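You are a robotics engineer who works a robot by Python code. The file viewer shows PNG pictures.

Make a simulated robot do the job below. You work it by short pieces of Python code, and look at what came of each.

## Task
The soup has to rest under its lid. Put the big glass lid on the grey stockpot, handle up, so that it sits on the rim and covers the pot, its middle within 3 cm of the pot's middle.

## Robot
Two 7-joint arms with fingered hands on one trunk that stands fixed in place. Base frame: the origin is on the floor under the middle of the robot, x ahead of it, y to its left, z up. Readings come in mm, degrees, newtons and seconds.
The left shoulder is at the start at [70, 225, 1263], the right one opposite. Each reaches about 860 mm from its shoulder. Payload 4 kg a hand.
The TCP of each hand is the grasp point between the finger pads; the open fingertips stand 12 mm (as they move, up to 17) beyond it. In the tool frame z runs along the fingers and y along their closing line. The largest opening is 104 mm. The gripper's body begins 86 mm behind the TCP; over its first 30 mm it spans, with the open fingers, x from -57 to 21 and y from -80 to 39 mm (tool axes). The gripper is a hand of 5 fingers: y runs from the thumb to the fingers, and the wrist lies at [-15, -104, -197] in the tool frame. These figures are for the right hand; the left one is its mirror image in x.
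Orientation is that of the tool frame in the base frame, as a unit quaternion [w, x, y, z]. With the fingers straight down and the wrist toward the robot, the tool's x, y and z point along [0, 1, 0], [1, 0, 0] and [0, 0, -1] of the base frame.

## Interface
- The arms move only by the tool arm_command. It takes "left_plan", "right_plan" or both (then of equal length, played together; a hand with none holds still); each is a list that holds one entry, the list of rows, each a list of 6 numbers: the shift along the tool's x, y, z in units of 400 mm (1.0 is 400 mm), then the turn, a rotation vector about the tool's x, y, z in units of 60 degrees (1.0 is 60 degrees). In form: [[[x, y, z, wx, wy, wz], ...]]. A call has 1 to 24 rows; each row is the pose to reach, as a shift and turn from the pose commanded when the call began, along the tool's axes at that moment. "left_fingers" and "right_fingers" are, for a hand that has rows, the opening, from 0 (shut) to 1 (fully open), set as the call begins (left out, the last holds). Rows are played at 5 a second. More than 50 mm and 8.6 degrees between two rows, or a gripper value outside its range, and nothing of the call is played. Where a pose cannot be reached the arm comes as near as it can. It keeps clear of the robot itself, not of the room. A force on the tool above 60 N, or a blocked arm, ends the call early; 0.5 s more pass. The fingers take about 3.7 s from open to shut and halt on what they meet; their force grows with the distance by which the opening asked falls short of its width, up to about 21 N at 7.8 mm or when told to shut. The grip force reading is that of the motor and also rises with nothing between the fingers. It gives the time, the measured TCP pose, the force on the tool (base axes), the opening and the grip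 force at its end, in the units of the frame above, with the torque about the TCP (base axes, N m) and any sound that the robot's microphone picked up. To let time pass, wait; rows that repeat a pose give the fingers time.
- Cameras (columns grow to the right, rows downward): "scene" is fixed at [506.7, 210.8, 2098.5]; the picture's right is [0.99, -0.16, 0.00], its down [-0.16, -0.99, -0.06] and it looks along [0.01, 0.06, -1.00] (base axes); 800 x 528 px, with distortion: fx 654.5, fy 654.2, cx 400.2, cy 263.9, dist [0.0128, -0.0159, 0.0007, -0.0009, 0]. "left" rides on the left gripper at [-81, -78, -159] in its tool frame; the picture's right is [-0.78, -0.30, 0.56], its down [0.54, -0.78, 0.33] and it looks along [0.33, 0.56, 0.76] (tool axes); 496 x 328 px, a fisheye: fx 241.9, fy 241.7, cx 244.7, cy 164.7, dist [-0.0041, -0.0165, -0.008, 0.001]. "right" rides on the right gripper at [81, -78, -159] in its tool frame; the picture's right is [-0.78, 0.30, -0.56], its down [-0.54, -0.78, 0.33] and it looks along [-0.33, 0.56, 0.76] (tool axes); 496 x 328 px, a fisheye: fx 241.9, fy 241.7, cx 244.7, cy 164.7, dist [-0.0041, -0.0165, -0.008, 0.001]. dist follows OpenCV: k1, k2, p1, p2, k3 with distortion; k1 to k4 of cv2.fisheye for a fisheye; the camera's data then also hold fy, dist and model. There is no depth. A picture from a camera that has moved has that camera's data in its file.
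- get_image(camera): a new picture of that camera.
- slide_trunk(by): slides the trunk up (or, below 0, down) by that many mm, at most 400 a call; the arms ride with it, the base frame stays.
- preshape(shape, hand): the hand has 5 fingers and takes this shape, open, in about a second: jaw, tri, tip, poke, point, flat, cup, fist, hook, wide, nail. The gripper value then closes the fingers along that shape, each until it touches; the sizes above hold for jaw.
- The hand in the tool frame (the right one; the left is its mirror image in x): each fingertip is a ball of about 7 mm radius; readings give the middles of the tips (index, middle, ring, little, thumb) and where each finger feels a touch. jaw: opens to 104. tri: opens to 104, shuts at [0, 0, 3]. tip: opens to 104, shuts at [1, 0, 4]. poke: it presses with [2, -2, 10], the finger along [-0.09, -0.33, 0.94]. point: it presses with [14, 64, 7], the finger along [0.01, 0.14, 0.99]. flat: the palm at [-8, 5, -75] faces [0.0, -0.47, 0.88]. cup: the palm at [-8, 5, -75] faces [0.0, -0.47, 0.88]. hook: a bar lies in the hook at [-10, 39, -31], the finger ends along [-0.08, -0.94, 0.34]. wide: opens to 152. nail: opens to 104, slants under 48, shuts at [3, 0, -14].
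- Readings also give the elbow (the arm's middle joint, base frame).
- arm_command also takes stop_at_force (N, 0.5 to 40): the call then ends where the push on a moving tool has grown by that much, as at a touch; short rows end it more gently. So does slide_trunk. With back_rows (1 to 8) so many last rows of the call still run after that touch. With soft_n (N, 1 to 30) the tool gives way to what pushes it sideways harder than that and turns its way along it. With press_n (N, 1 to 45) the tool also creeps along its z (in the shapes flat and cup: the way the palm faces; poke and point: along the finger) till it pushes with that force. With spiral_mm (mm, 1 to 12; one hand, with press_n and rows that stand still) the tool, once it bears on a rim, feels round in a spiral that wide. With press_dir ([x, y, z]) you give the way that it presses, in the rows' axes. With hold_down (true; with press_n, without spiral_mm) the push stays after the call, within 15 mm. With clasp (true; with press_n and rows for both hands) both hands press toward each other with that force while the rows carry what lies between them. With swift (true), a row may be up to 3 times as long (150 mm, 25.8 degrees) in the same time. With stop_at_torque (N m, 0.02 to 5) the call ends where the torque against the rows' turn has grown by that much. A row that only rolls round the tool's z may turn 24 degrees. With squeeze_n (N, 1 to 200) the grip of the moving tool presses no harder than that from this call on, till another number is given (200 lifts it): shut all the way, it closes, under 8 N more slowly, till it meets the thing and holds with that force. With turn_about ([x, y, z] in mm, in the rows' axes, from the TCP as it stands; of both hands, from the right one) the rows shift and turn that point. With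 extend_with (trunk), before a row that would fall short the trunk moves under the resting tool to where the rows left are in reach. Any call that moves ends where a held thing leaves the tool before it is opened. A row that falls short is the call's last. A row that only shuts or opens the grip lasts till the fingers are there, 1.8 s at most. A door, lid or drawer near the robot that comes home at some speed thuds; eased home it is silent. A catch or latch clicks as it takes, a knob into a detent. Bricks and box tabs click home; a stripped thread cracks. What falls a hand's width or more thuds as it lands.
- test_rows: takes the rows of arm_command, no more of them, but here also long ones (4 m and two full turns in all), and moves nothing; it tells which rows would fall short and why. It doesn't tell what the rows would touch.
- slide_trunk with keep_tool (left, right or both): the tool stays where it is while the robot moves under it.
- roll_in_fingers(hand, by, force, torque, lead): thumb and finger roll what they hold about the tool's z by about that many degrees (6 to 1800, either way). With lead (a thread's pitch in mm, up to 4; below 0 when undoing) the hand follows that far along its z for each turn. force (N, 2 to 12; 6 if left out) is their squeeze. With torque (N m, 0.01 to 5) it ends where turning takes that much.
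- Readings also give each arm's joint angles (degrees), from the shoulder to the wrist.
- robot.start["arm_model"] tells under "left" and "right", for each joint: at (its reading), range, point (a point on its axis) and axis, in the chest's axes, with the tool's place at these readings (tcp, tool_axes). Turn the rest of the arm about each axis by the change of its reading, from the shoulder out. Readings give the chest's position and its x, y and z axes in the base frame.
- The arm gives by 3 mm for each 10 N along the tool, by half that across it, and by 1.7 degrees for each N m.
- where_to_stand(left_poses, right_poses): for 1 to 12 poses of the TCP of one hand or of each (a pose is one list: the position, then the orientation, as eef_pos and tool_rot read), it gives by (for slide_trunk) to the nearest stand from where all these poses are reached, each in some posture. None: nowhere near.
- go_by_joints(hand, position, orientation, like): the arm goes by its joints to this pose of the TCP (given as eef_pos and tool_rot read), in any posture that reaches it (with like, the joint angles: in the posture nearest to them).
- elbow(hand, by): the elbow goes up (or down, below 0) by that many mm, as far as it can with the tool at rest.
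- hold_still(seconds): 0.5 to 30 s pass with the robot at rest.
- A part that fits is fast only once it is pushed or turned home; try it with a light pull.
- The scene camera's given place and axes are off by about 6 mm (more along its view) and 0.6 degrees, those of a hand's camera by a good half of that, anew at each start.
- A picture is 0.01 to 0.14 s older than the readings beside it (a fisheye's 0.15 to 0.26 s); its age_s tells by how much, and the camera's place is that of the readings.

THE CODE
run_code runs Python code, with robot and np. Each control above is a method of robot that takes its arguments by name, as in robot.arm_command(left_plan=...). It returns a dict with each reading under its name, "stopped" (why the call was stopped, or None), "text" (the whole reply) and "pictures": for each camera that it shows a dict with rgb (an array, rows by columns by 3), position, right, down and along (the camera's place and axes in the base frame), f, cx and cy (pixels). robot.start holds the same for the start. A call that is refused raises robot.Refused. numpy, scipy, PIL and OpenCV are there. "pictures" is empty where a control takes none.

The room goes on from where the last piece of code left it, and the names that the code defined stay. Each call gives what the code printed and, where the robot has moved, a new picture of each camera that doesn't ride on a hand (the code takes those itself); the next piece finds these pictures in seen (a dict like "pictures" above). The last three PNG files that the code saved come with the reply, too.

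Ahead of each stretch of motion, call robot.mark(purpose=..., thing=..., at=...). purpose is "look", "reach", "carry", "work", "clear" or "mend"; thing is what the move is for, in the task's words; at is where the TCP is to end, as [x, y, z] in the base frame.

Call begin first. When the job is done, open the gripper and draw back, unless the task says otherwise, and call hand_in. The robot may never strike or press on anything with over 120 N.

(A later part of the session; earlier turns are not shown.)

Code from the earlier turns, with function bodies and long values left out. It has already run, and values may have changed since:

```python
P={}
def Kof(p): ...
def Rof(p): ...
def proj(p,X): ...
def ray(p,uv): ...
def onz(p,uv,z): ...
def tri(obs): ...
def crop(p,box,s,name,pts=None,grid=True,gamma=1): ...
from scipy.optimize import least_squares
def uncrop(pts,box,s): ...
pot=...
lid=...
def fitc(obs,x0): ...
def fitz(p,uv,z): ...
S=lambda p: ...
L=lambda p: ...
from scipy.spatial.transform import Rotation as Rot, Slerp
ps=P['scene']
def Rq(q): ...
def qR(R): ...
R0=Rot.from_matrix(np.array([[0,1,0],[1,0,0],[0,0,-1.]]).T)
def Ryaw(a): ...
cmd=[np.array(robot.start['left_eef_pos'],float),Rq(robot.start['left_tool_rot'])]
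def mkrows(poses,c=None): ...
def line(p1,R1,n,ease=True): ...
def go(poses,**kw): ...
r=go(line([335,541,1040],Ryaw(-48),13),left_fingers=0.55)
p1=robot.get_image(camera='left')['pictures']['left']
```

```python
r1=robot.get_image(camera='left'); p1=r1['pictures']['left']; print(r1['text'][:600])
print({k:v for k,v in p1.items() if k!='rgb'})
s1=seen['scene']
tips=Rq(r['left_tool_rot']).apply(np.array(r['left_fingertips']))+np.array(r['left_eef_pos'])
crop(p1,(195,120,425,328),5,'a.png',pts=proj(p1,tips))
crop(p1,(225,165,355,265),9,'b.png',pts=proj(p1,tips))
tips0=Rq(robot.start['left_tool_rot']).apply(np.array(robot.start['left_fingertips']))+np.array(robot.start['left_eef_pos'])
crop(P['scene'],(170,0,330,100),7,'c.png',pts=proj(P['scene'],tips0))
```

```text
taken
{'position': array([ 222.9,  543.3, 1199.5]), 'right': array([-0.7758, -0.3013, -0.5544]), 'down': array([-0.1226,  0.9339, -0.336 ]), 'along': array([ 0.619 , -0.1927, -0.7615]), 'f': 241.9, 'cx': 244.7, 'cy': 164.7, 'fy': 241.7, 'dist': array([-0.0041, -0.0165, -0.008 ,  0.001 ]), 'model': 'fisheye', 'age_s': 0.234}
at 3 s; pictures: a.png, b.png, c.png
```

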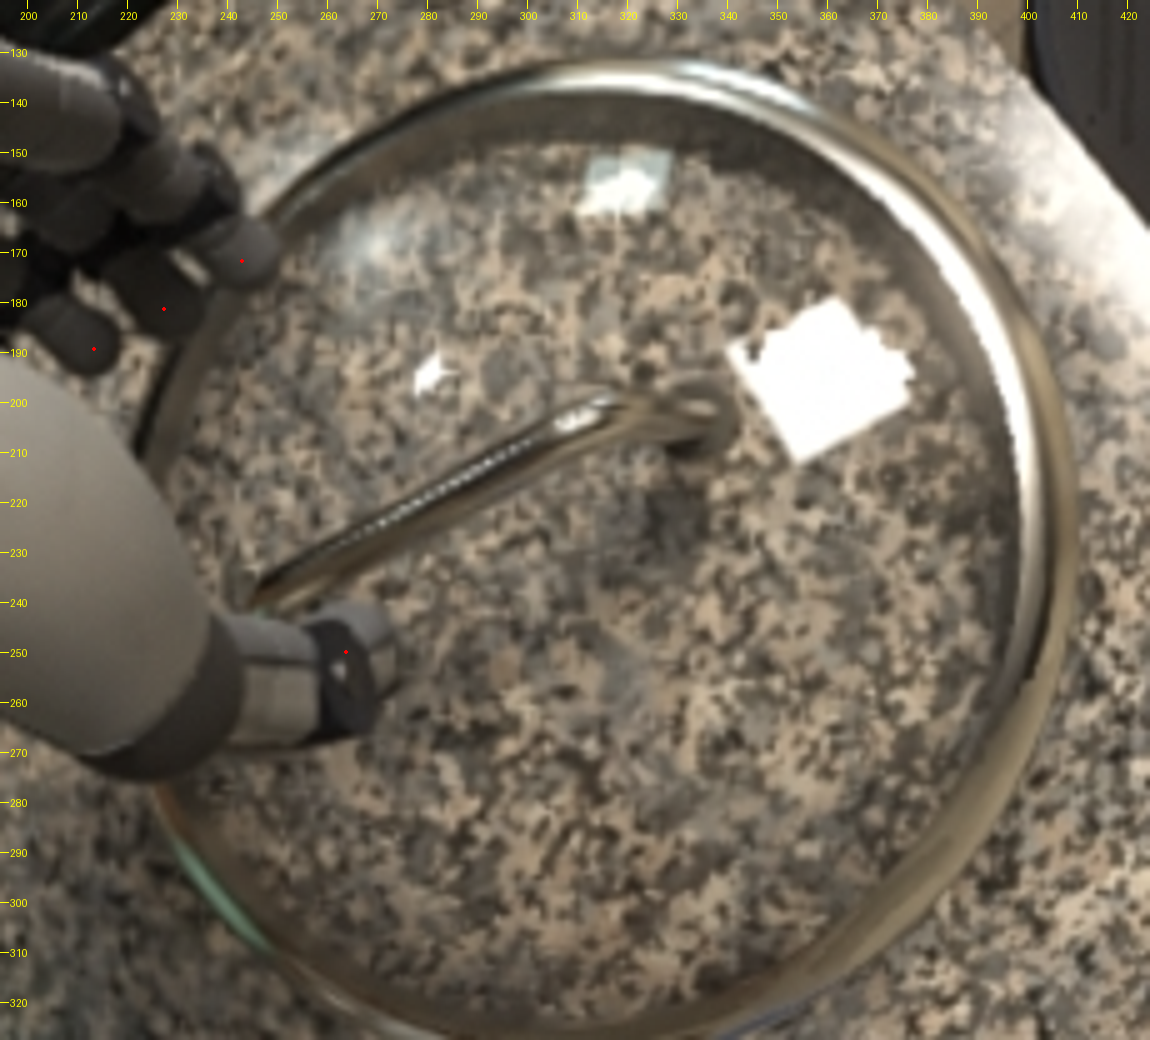

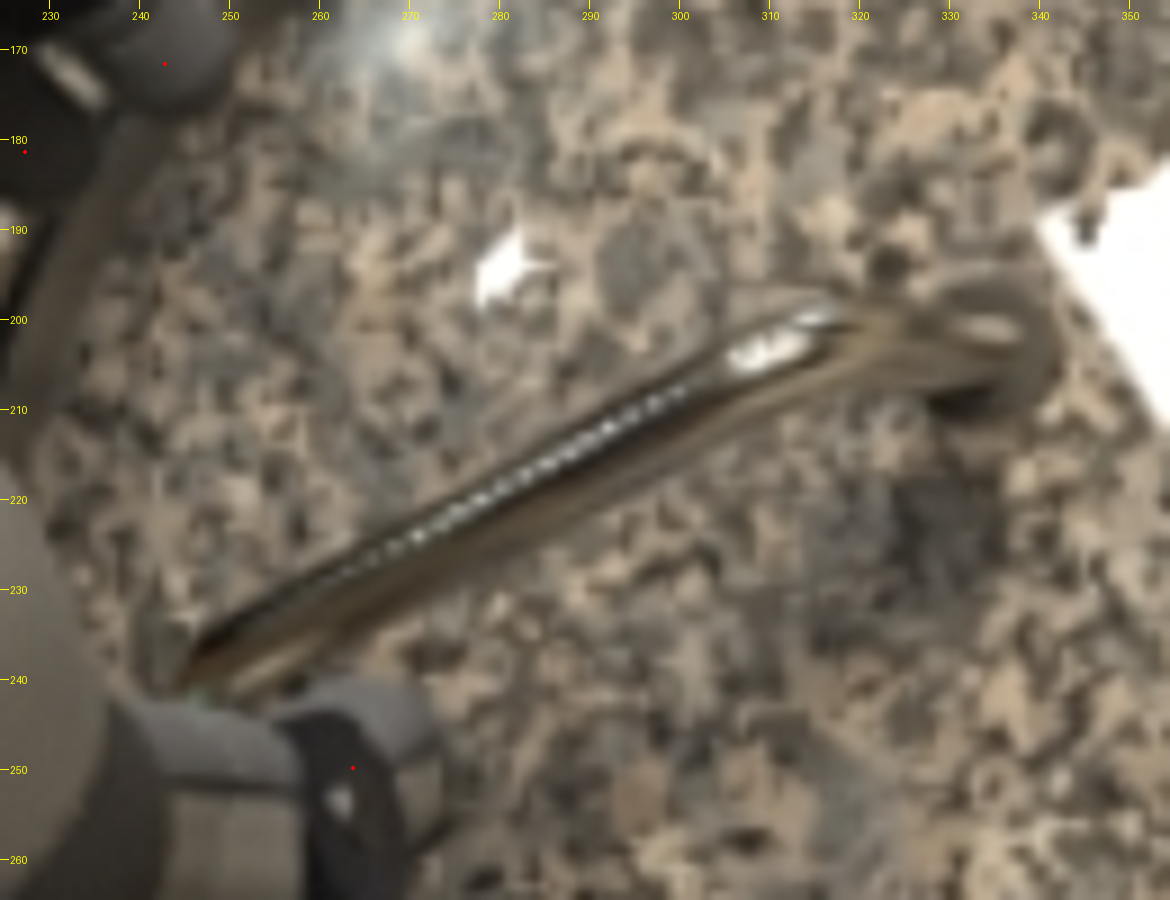

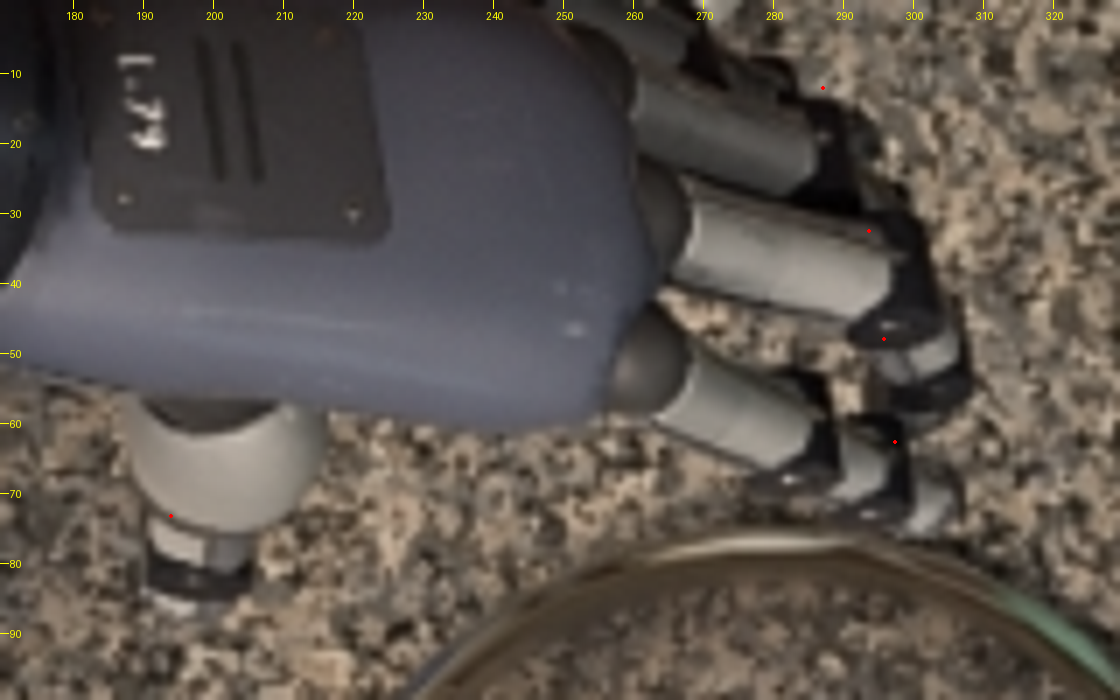

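```python
lid1=uncrop([(640,58),(760,77),(880,132),(980,230),(1050,365),(1078,520),(1062,680),(1000,830),(910,940),(800,1020),(350,1018),(240,935),(165,825),(137,440),(170,345),(290,190),(400,115),(520,72)],(195,120),5)
B=lambda p:uncrop(p,(225,165),9)
bar1=B([(260,635),(400,562),(550,475),(700,395),(770,360)])
foot1=B([(985,345)])[0]
barS=uncrop([(440,590),(490,530),(545,463),(595,405)],(200,65),7)
barL=uncrop([(365,515),(430,542),(500,570),(570,597)],(285,202),9)
tipobs1=uncrop([(243,254),(166,305),(88,343)],(195,120),5)
tipobsS=uncrop([(928,500),(190,578)],(170,0),7)
def adj(p,e):
    q=dict(p); R=Rof(p); q['position']=p['position']+e[:3]@R
    R2=Rot.from_rotvec(e[3:],degrees=True).as_matrix()@R; q['right'],q['down'],q['along']=R2; return q
def cres(p,uv,c):
    X=onz(p,uv,c[2]); return (np.linalg.norm(X[:,:2]-c[:2],axis=1)-c[3])/np.linalg.norm(X-p['position'],axis=1)*p['f']
def F(x):
    es,el,er=x[:6],x[6:12],x[12:18]; cp=x[18:22]; cl=x[22:26]; a,zb,zf,hf=x[26:30]; btn=x[30:33]
    cs,c0,c1,cr=adj(P['scene'],es),adj(P['left'],el),adj(p1,el),adj(P['right'],er)
    u=np.array([np.cos(np.radians(a)),np.sin(np.radians(a))]); n=np.array([-u[1],u[0]])
    o=[es[:3]/np.array([5,5,8]),es[3:]/.5,el[:3]/3,el[3:]/.3,er[:3]/3,er[3:]/.3]
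    for c,k in [(cs,'scene'),(c0,'left'),(cr,'right')]:
        o+= [cres(c,pot[k],cp)/.7,cres(c,lid[k],cl)/1.]
    o.append(cres(c1,lid1,cl)/1.5)
    for c,b in [(cs,barS),(c0,barL),(c1,bar1)]:
        X=onz(c,b,zb); o.append((X[:,:2]-cl[:2])@n/np.linalg.norm(X-c['position'],axis=1)*c['f']/.7)
    fa=[*(cl[:2]+hf*u),zf]; fb=[*(cl[:2]-hf*u),zf]
    o+=[proj(cs,fa)[0]-S((670,378)),proj(cs,fb)[0]-S((408,692)),proj(c0,fa)[0]-L((318,483)),proj(c0,fb)[0]-L((662,622)),proj(c1,fb)[0]-foot1]
    o.append((proj(c1,tips[:3])-tipobs1).ravel()/1.5); o.append((proj(cs,tips0[[0,4]])-tipobsS).ravel()/1.5)
    o+=[proj(cs,btn)[0]-[196,348.5],proj(c0,btn)[0]-[453.5,289],proj(cr,btn)[0]-[66,307],proj(c1,btn)[0]-[472.3,171]]
    return np.concatenate(o)
x0=np.r_[np.zeros(18),638,210,1114,126,335,541,920,130,42,962,930,52,130,150,300]
sol=least_squares(F,x0,loss='soft_l1'); X=sol.x
sd=np.sqrt(np.diag(np.linalg.inv(sol.jac.T@sol.jac)))
np.set_printoptions(suppress=True,precision=2,linewidth=160)
for a,b,n in [(0,6,'scene'),(6,12,'left'),(12,18,'right'),(18,22,'pot'),(22,26,'lid'),(26,30,'ang,zbar,zfoot,half'),(30,33,'btn')]: print(n,X[a:b],'+-',sd[a:b])
print(np.std(sol.fun),sol.fun[-45:])
c1=adj(p1,X[6:12]); print(onz(c1,B([(260,635),(770,360),(500,462),(540,530)]),X[27]))
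```

```text
scene [-3.44 -3.32 -2.3  -0.33  0.07 -0.24] +- [3.23 3.45 4.95 0.19 0.18 0.27]
left [-0.67  1.24  2.92  0.04 -0.16 -0.07] +- [1.07 1.06 2.24 0.17 0.19 0.2 ]
right [-0.07 -0.8  -3.71 -0.25  0.02  0.47] +- [2.23 2.25 2.66 0.27 0.21 0.24]
pot [ 634.84  215.64 1117.34  125.88] +- [3.   1.98 3.29 0.96]
lid [333.64 542.73 924.92 129.1 ] +- [1.22 0.91 2.49 0.77]
ang,zbar,zfoot,half [ 41.66 987.75 952.68  52.34] +- [0.62 2.32 3.47 0.87]
btn [-78.57 195.19 262.83] +- [ 5.9   4.47 14.8 ]
0.6614771234837888 [ 0.41  0.12 -0.3  -0.63 -0.38 -0.34 -0.17 -0.39 -0.49 -0.55 -0.7  -0.92 -0.22 -0.14 -0.96 -0.32  0.45  0.56 -0.24  0.36 -0.11 -0.01 -0.2   0.4   0.2  -0.33
  0.11 -0.11 -0.12 -0.38 -0.31  0.54 -0.02 -0.7  -0.15  0.95 -0.24  0.05 -0.2   0.02 -0.19  0.26  0.09  0.31  0.04]
[[355.72 562.17 987.75]
 [306.38 518.89 987.75]
 [333.22 536.02 987.75]
 [326.27 541.9  987.75]]
at 3 s; pictures: none, as the robot has not moved
```

```python
cmd[0]=np.array(r['left_eef_pos'],float)
G=np.array([332.2,541.4,982.])
robot.mark(purpose='reach',thing='big glass lid',at=G.tolist())
r=go(line(G,Ryaw(-48.3),7),left_fingers=0.35)
p2=robot.get_image(camera='left')['pictures']['left']
crop(p2,(150,100,400,328),5,'a.png')
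```

```text
clock: 4.9
left_eef_pos: [330.7, 542.5, 980.5]
left_tool_rot: [0.002, 0.935, 0.354, -0.001]
left_force: [-0.1, 0.1, -0.1]
left_torque: [0.0, -0.01, 0.0]
left_finger_gap: 34.9
left_gripper_force: 0.0
left_shape: jaw
left_fingertips: [[-5.7, 24.9, 4.5], [11.2, 24.7, 3.7], [26.6, 25.0, -0.1], [43.0, 27.5, -12.8], [-0.3, -26.0, 3.2]]
left_joint angles: [-21.5, 52.2, 48.1, 94.9, 90.1, -96.6, -64.2]
left_elbow: [13.4, 495.5, 1080.8]
left joints allow a turn about the tool's z of: [130.0, -130.0]
trunk travel left (down, up): [-758.0, 182.0]
chest position: [-0.2, 0.4, 1262.5]
chest axes: [[1.0, 0.0, -0.0001], [0.0, 1.0, -0.0002], [0.0001, 0.0002, 1.0]]
at 5 s; pictures: scene, a.png
```

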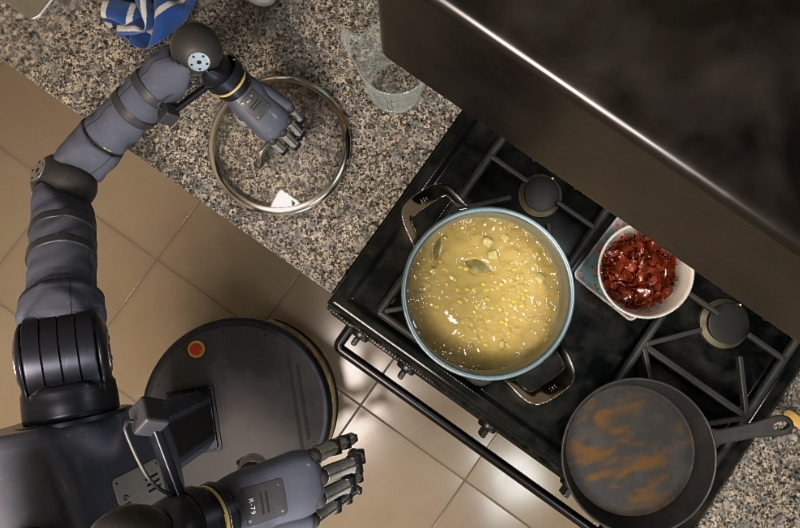

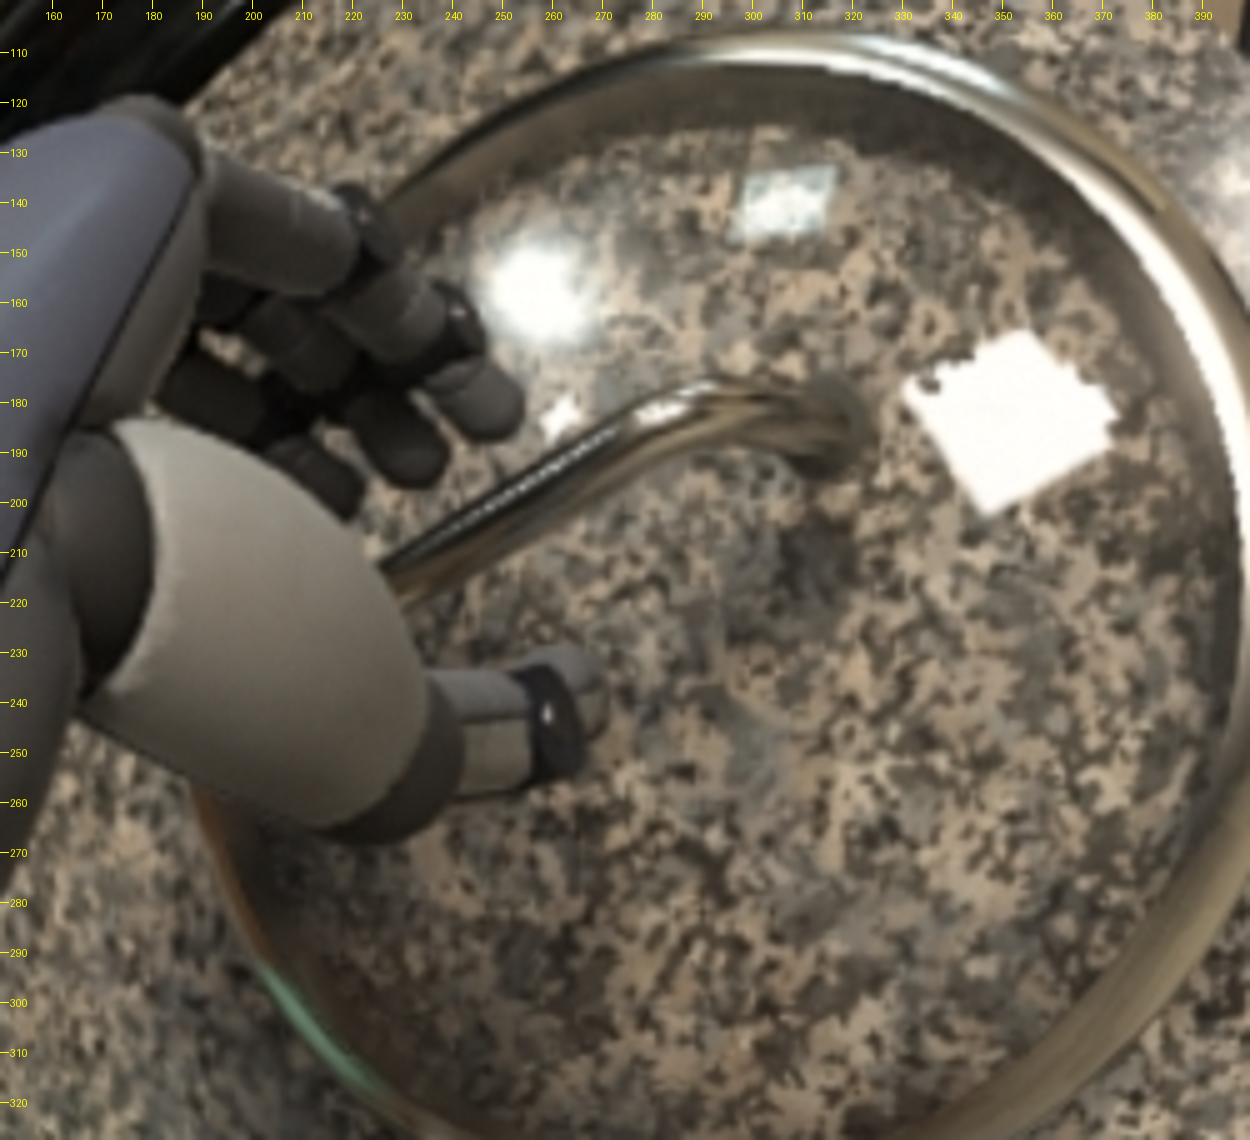

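```python
C=lambda p:uncrop(p,(150,100),5)
bar2=C([(400,582),(480,535),(560,483),(640,433)]); foot2=C([(825,425)])[0]
lid2=C([(400,180),(520,102),(660,50),(810,30),(950,55),(1080,120),(1180,205),(1245,300),(240,950),(200,840),(340,1080)])
def F2(x):
    c=adj(p2,x[6:12]); cl=x[22:26]; a,zb,zf,hf=x[26:30]
    u=np.array([np.cos(np.radians(a)),np.sin(np.radians(a))]); n=np.array([-u[1],u[0]])
    Y=onz(c,bar2,zb)
    return np.r_[F(x),(Y[:,:2]-cl[:2])@n/np.linalg.norm(Y-c['position'],axis=1)*c['f']/.7,cres(c,lid2,cl)/1.5,proj(c,[*(cl[:2]-hf*u),zf])[0]-foot2]
sol=least_squares(F2,X,loss='soft_l1'); X=sol.x
sd=np.sqrt(np.diag(np.linalg.inv(sol.jac.T@sol.jac)))
for a,b,n in [(0,6,'scene'),(6,12,'left'),(18,22,'pot'),(22,26,'lid'),(26,30,'ang,zbar,zfoot,half')]: print(n,X[a:b],'+-',sd[a:b])
print(sol.fun[-17:])
print('bar in tool',Rq(r['left_tool_rot']).inv().apply(np.array([X[22],X[23],X[27]])-r['left_eef_pos']))
```

```text
scene [-2.85 -1.97 -4.81 -0.36  0.05 -0.28] +- [3.26 3.26 5.06 0.17 0.17 0.26]
left [-0.28  0.94  2.05  0.06 -0.11 -0.08] +- [1.04 1.04 2.05 0.17 0.18 0.2 ]
pot [ 636.07  214.48 1116.    126.38] +- [3.09 1.94 3.32 0.99]
lid [333.89 543.3  923.75 129.68] +- [1.16 0.88 2.25 0.75]
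ang,zbar,zfoot,half [ 42.01 983.94 949.44  52.62] +- [0.7  2.04 2.87 0.76]
[ 0.78  1.19  0.47  0.52  0.56 -0.85 -1.51 -0.83 -0.71 -0.58  0.09  0.09  1.3   0.95  0.38 -0.   -0.46]
bar in tool [ 2.91  1.52 -3.44]
at 5 s; pictures: none, as the robot has not moved
```

```python
G2=G+np.array([0.7,-0.7,-2.5])
robot.mark(purpose='reach',thing='big glass lid',at=G2.tolist())
r=go(line(G2,Ryaw(-48.3),7),left_fingers=0.0)
p3=robot.get_image(camera='left')['pictures']['left']
crop(p3,(150,100,420,328),4,'a.png')
rg=r
```

```text
clock: 8.3
left_eef_pos: [333.1, 542.6, 979.0]
left_tool_rot: [0.002, 0.935, 0.354, -0.002]
left_force: [-1.4, 0.8, 0.1]
left_torque: [-0.03, -0.01, -0.03]
left_finger_gap: 1.0
left_gripper_force: 20.6
left_shape: jaw
left_fingertips: [[-7.5, 7.8, 4.1], [10.7, 6.8, 3.9], [27.0, 9.3, 0.1], [43.7, 5.1, -12.2], [-1.3, -8.4, 2.5]]
left_touch: [[-6.6, 5.2, -1.2], [10.7, 4.3, 0.4], [27.3, 4.4, -2.0], -, [-0.2, -3.0, -1.8]]
left_joint angles: [-21.4, 52.2, 47.7, 94.8, 90.1, -96.4, -64.3]
left_elbow: [13.4, 495.5, 1080.8]
left joints allow a turn about the tool's z of: [130.0, -130.0]
trunk travel left (down, up): [-758.0, 182.0]
chest position: [-0.3, 0.9, 1262.5]
chest axes: [[1.0, 0.0001, 0.0], [-0.0001, 1.0, -0.0006], [0.0, 0.0006, 1.0]]
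at 8 s; pictures: scene, a.png
```

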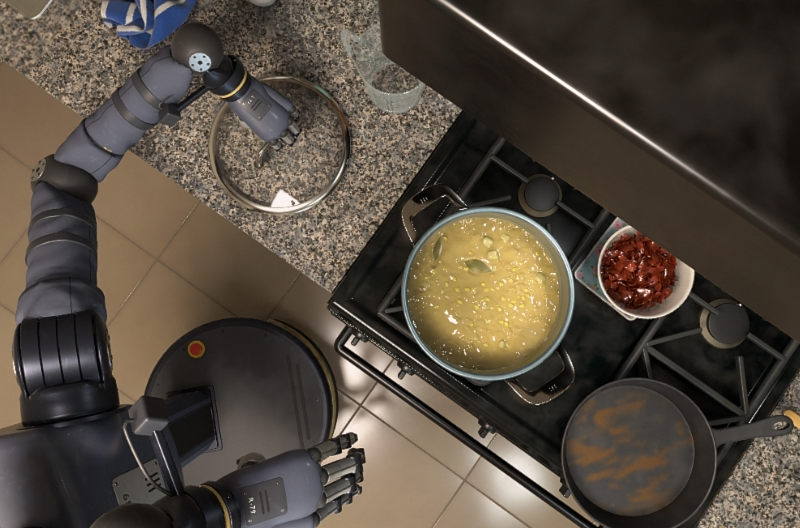

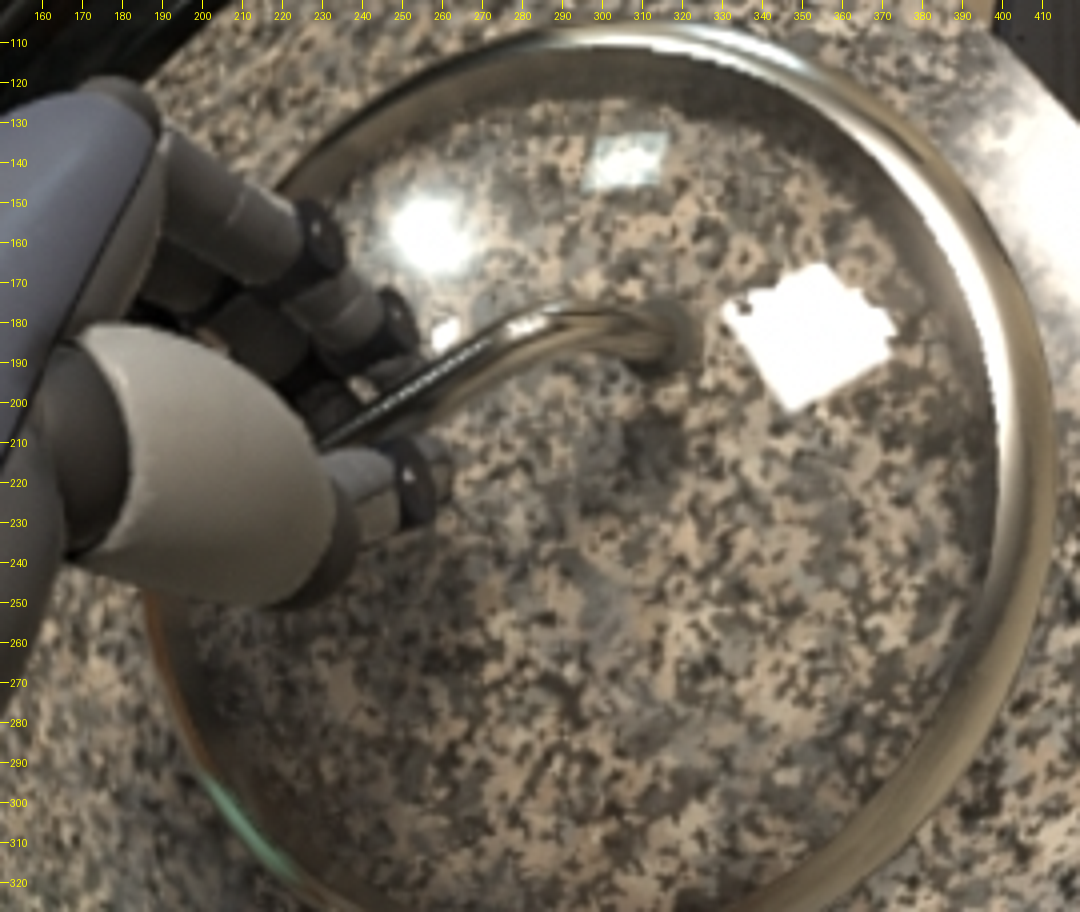

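```python
robot.mark(purpose='carry',thing='big glass lid',at=[635,213,1175])
r=go(line(G2+[0,0,50],Ryaw(-48.3),6))
p4=robot.get_image(camera='left')['pictures']['left']
crop(p4,(150,100,420,328),4,'a.png')
```

```text
clock: 10.0
left_eef_pos: [332.5, 541.7, 1028.9]
left_tool_rot: [0.002, 0.935, 0.354, -0.002]
left_force: [0.7, -0.7, -6.3]
left_torque: [0.02, -0.01, -0.07]
left_finger_gap: 0.0
left_gripper_force: 20.8
left_shape: jaw
left_fingertips: [[-9.7, 5.8, 3.5], [11.3, 1.4, 2.6], [26.9, 6.5, -1.6], [42.9, 5.6, -12.9], [-2.7, -2.6, 0.8]]
left_touch: [[-11.5, 9.9, -11.9], [9.3, 2.4, -3.7], [28.0, 3.2, -4.8], [39.9, 2.7, -9.9], [-1.5, -0.3, -4.9]]
left_joint angles: [-20.4, 55.7, 51.6, 96.9, 93.1, -100.7, -58.9]
left_elbow: [19.0, 505.8, 1097.6]
left joints allow a turn about the tool's z of: [70.0, -200.0]
trunk travel left (down, up): [-758.0, 182.0]
chest position: [1.0, 0.8, 1263.2]
chest axes: [[1.0, 0.0, -0.0005], [0.0, 1.0, -0.0009], [0.0005, 0.0009, 1.0]]
at 10 s; pictures: scene, a.png
```

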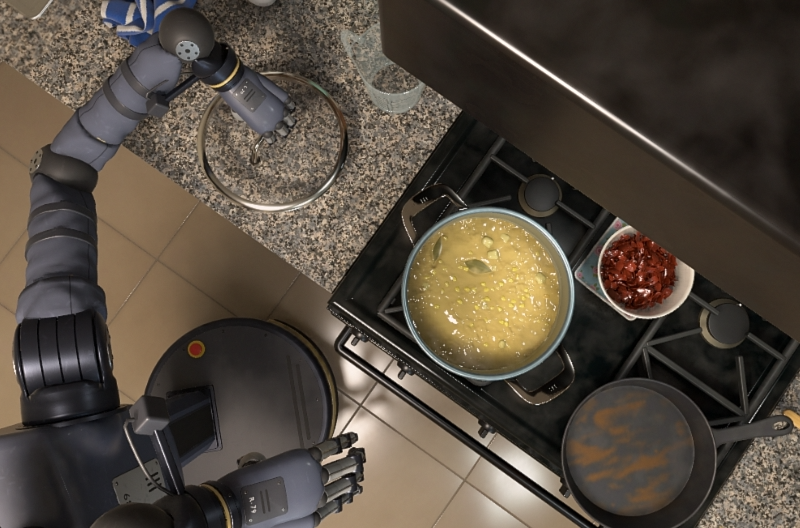

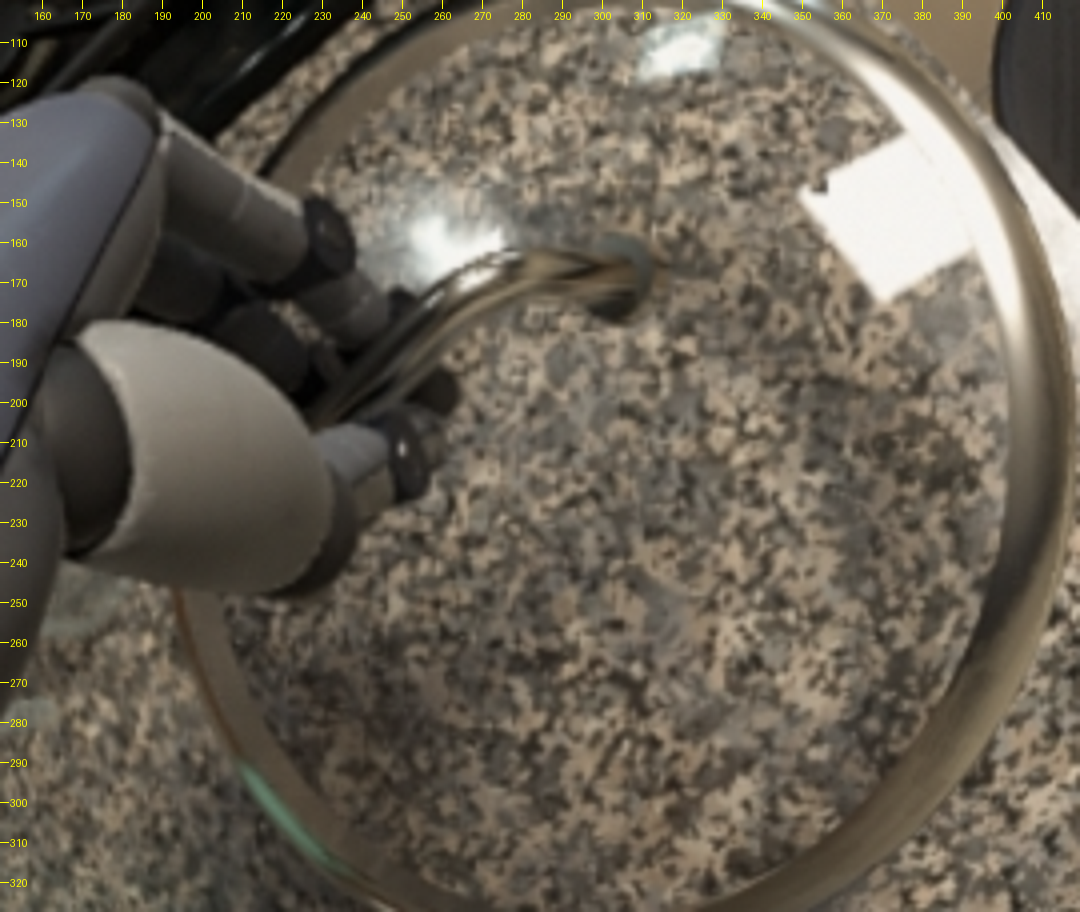

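```python
Q={c:robot.get_image(camera=c)['pictures'][c] for c in ['scene','left','right']}
crop(Q['scene'],(190,60,360,225),6,'a.png')
crop(Q['left'],(170,80,440,328),4,'b.png')
crop(Q['right'],(0,80,70,210),8,'c.png')
```

```text
at 10 s; pictures: a.png, b.png, c.png
```

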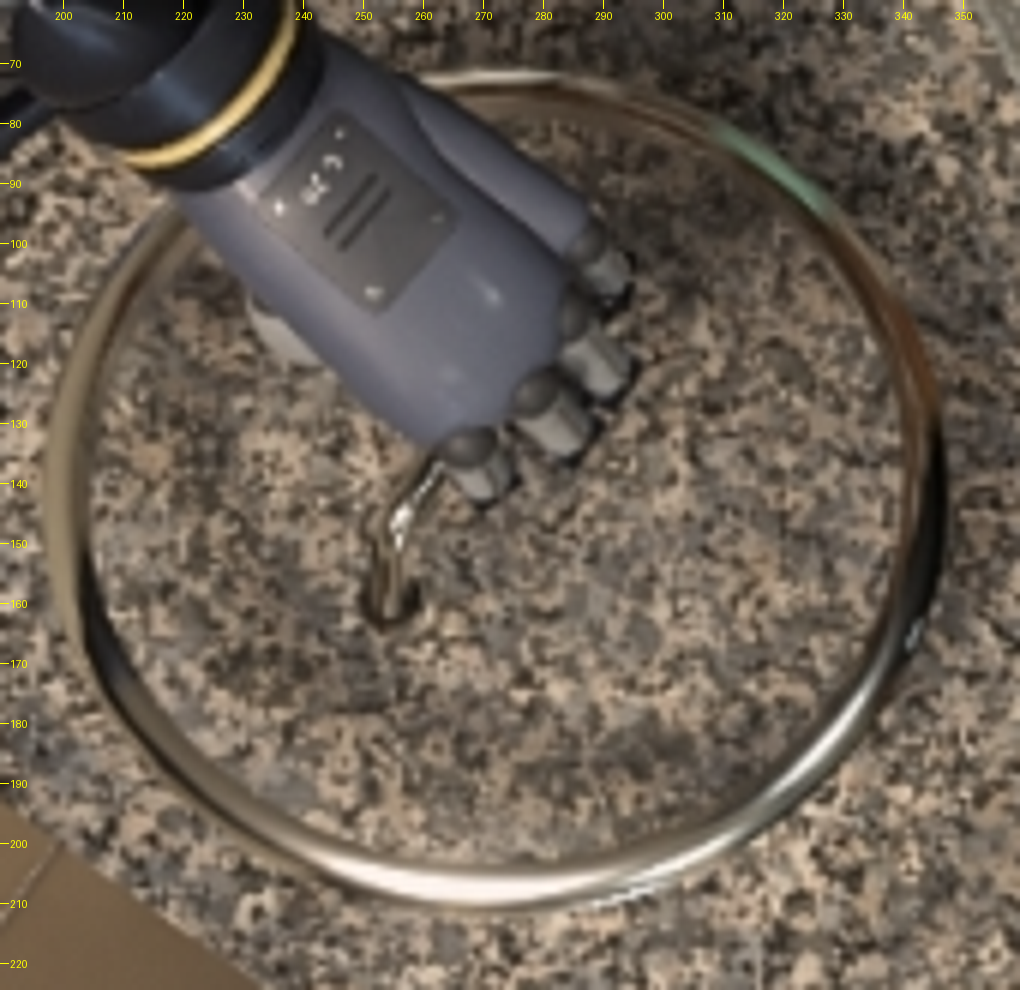

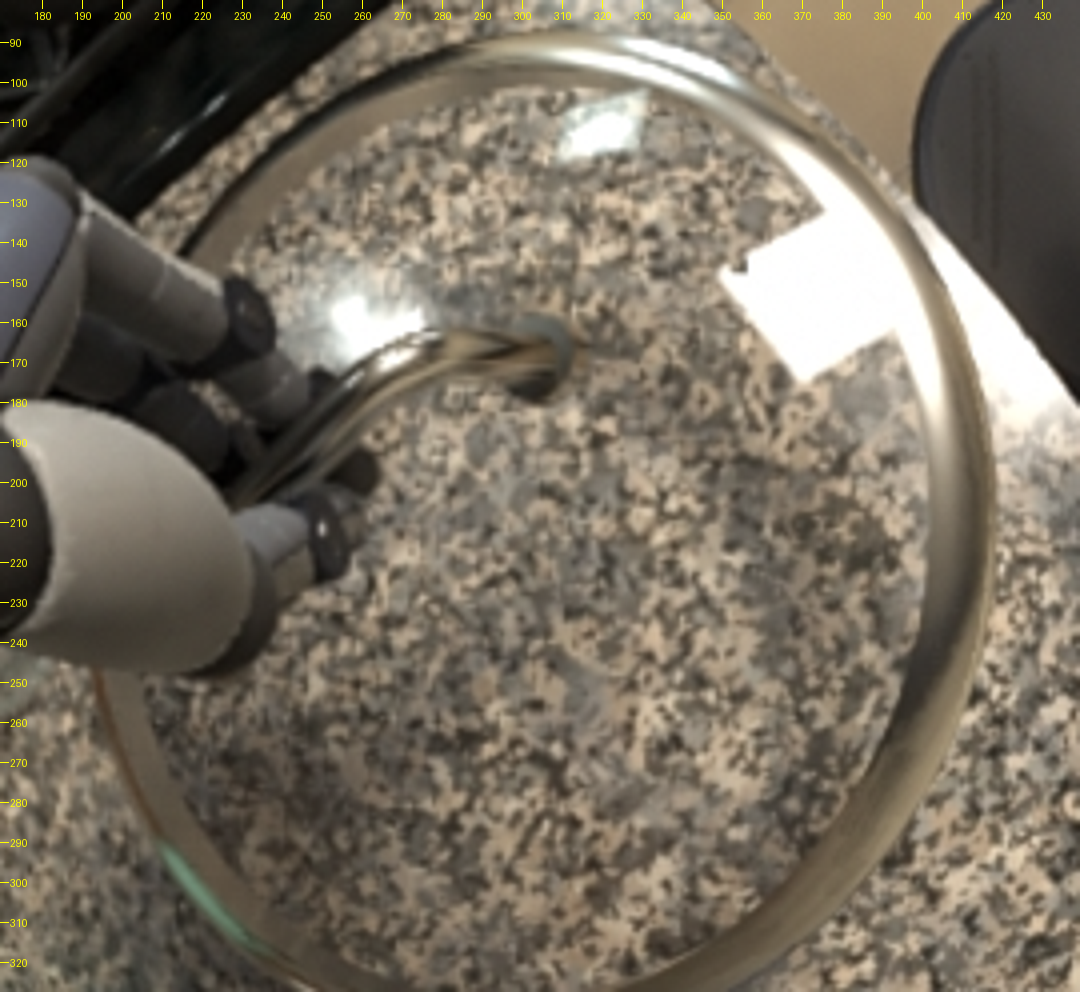

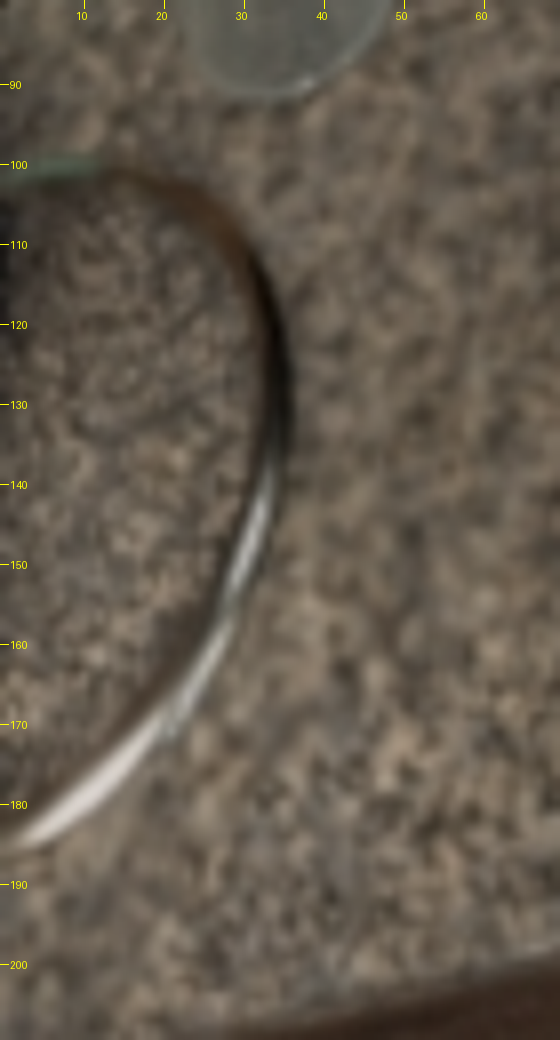

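```python
E={'scene':X[:6],'left':X[6:12],'right':X[12:18]}
lq={'scene':uncrop([(500,69),(640,88),(770,150),(880,265),(940,410),(944,560),(890,705),(780,825),(640,895),(490,912),(330,880),(180,785),(80,660),(44,500),(70,350),(150,220)],(190,60),6),
'left':uncrop([(185,245),(290,128),(420,55),(570,30),(700,52),(820,120),(920,230),(980,370),(997,510),(975,670),(910,810),(800,935),(97,700),(140,820),(210,925)],(170,80),4),
'right':uncrop([(80,152),(180,178),(250,235),(290,360),(283,490),(245,620),(185,735),(110,805),(30,855)],(0,80),8)}
def fitlid(obs,x0,R=129.7):
    def f(x):
        n=np.array([x[3],x[4],1.]); n/=np.linalg.norm(n); o=[]
        for p,uv in obs:
            d=ray(p,uv); t=((x[:3]-p['position'])@n)/(d@n); Y=p['position']+d*t[:,None]
            o.append((np.linalg.norm(Y-x[:3],axis=1)-R)/t*p['f'])
        return np.concatenate(o)
    s=least_squares(f,x0,x_scale=[1,1,1,.01,.01]); n=np.array([s.x[3],s.x[4],1.]); n/=np.linalg.norm(n)
    return s.x[:3],n,np.std(s.fun)
Rt=Rq(r['left_tool_rot']); pt=np.array(r['left_eef_pos'])
np.set_printoptions(precision=3)
for cs in [('left',),('scene','left'),('scene','left','right')]:
    c,n,e=fitlid([(adj(Q[k],E[k]),lq[k]) for k in cs],[333,541,975,0,0])
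    print(cs,c,n,np.degrees(np.arccos(n[2])),e,'tool',Rt.inv().apply(c-pt),Rt.inv().apply(n))
ct,nt=Rt.inv().apply(c-pt),Rt.inv().apply(n)
print('ref',fitlid([(adj(p2,E['left']),lid2)],[333,541,925,0,0]),fitlid([(adj(p1,E['left']),lid1)],[333,541,925,0,0]))
print(tri([(adj(Q['scene'],E['scene']),uncrop([(390,603)],(190,60),6)[0]),(adj(Q['left'],E['left']),uncrop([(535,357)],(170,80),4)[0])]))
```

```text
('left',) [333.981 533.642 983.212] [0.075 0.092 0.993] 6.820309066172174 0.4309450901722376 tool [-3.991  6.912 45.725] [ 0.112 -0.017 -0.994]
('scene', 'left') [333.853 535.586 984.419] [0.091 0.108 0.99 ] 8.115705010904074 0.6761536303252186 tool [-2.806  5.374 44.509] [ 0.134 -0.019 -0.991]
('scene', 'left', 'right') [333.809 535.304 984.239] [0.088 0.105 0.991] 7.88086332891075 0.6974289579299113 tool [-3.024  5.555 44.69 ] [ 0.131 -0.018 -0.991]
ref (array([331.953, 542.386, 922.264]), array([-0.045, -0.024,  0.999]), np.float64(0.45965447469630505)) (array([332.51 , 545.082, 924.595]), array([-0.001,  0.031,  1.   ]), np.float64(0.5224517236003385))
(array([ 301.715,  498.706, 1015.148]), [array([ 0.2, -0.4]), array([ 0.7, -0.6])])
at 10 s; pictures: none, as the robot has not moved
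```

```python
def leveler(n):
    ax=np.cross(n,[0,0,1.]); return Rot.from_rotvec(ax/np.linalg.norm(ax)*np.arccos(n[2]))
Rp=leveler(n)*cmd[1]
POT=np.array([636.,214.5,1116.])
T=np.array([POT[0],POT[1],1165.])-Rp.apply(ct)
p0=cmd[0].copy()
ctrl=np.array([p0,p0+[0,0,230],[470,393,1290],T])
tt=np.linspace(0,1,400)[:,None]
cur=(1-tt)**3*ctrl[0]+3*(1-tt)**2*tt*ctrl[1]+3*(1-tt)*tt**2*ctrl[2]+tt**3*ctrl[3]
sl_=np.r_[0,np.cumsum(np.linalg.norm(np.diff(cur,axis=0),axis=1))]
N=24; slp=Slerp([0,1],Rot.concatenate([cmd[1],Rp])); poses=[]
for i in range(1,N+1):
    s=(1-np.cos(np.pi*i/N))/2
    pp=np.array([np.interp(s*sl_[-1],sl_,cur[:,k]) for k in range(3)]); poses.append((pp,slp(min(s,1))))
    print(pp.round(0),'dist to pot',np.linalg.norm(pp[:2]-POT[:2]).round(0),'jug',np.linalg.norm(pp[:2]-[561,622]).round(0))
print(robot.test_rows(left_plan=[mkrows(poses)])['text'])
```

```text
[ 333.  541. 1032.] dist to pot 445.0 jug 242.0
[ 333.  541. 1039.] dist to pot 445.0 jug 242.0
[ 333.  540. 1052.] dist to pot 445.0 jug 242.0
[ 334.  539. 1068.] dist to pot 443.0 jug 241.0
[ 336.  537. 1089.] dist to pot 440.0 jug 240.0
[ 340.  533. 1113.] dist to pot 434.0 jug 238.0
[ 347.  525. 1140.] dist to pot 424.0 jug 235.0
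[ 358.  514. 1168.] dist to pot 409.0 jug 230.0
[ 372.  498. 1194.] dist to pot 387.0 jug 226.0
[ 392.  477. 1216.] dist to pot 359.0 jug 223.0
[ 414.  453. 1232.] dist to pot 326.0 jug 224.0
[ 439.  426. 1243.] dist to pot 289.0 jug 231.0
[ 464.  399. 1248.] dist to pot 252.0 jug 244.0
[ 489.  371. 1250.] dist to pot 215.0 jug 261.0
[ 513.  345. 1248.] dist to pot 179.0 jug 281.0
[ 536.  320. 1244.] dist to pot 145.0 jug 303.0
[ 557.  297. 1239.] dist to pot 114.0 jug 325.0
[ 576.  276. 1233.] dist to pot 86.0 jug 346.0
[ 592.  258. 1227.] dist to pot 62.0 jug 365.0
[ 606.  243. 1221.] dist to pot 42.0 jug 381.0
[ 616.  231. 1217.] dist to pot 26.0 jug 394.0
[ 624.  223. 1213.] dist to pot 14.0 jug 404.0
[ 629.  218. 1211.] dist to pot 8.0 jug 410.0
[ 631.  216. 1210.] dist to pot 6.0 jug 412.0
every row is in reach
left fingertips at the last pose, as now bent (base frame): [[627.0, 206.0, 1206.0], [638.0, 223.0, 1210.0], [654.0, 229.0, 1215.0], [663.0, 240.0, 1229.0], [627.0, 217.0, 1209.0]]
at 10 s; pictures: scene
```

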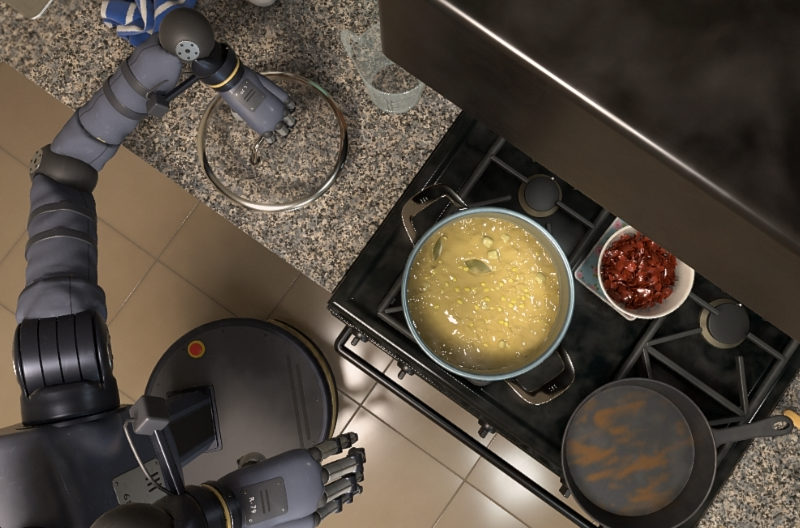

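```python
robot.mark(purpose='carry',thing='big glass lid',at=T.round(0).tolist())
r=go(poses)
Q={c:robot.get_image(camera=c)['pictures'][c] for c in ['scene','left','right']}
crop(Q['scene'],(385,180,605,410),5,'a.png')
crop(Q['left'],(170,80,440,328),4,'b.png')
crop(Q['right'],(70,10,250,175),6,'c.png')
```

```text
clock: 16.0
left_eef_pos: [628.3, 216.6, 1209.5]
left_tool_rot: [-0.032, 0.933, 0.353, 0.057]
left_force: [0.1, 1.2, -6.6]
left_torque: [-0.01, 0.02, 0.01]
left_finger_gap: 0.0
left_gripper_force: 20.6
left_shape: jaw
left_fingertips: [[-6.5, 7.1, 4.1], [10.1, 0.7, 1.9], [26.8, 4.7, -0.8], [41.9, 4.4, -11.7], [-2.2, -0.7, 0.5]]
left_touch: [[-8.5, 10.6, -11.4], -, [27.3, 1.8, -5.0], [40.1, 0.7, -9.6], [-1.3, 0.2, -4.7]]
left_joint angles: [-49.8, 139.6, 52.0, 82.2, 126.6, -49.8, -23.0]
left_elbow: [277.1, 426.8, 1424.0]
left joints allow a turn about the tool's z of: [40.0, -80.0]
trunk travel left (down, up): [-758.0, 182.0]
chest position: [1.3, 0.4, 1263.2]
chest axes: [[1.0, 0.0, -0.0008], [0.0, 1.0, -0.0005], [0.0008, 0.0005, 1.0]]
at 16 s; pictures: scene, a.png, b.png, c.png
```

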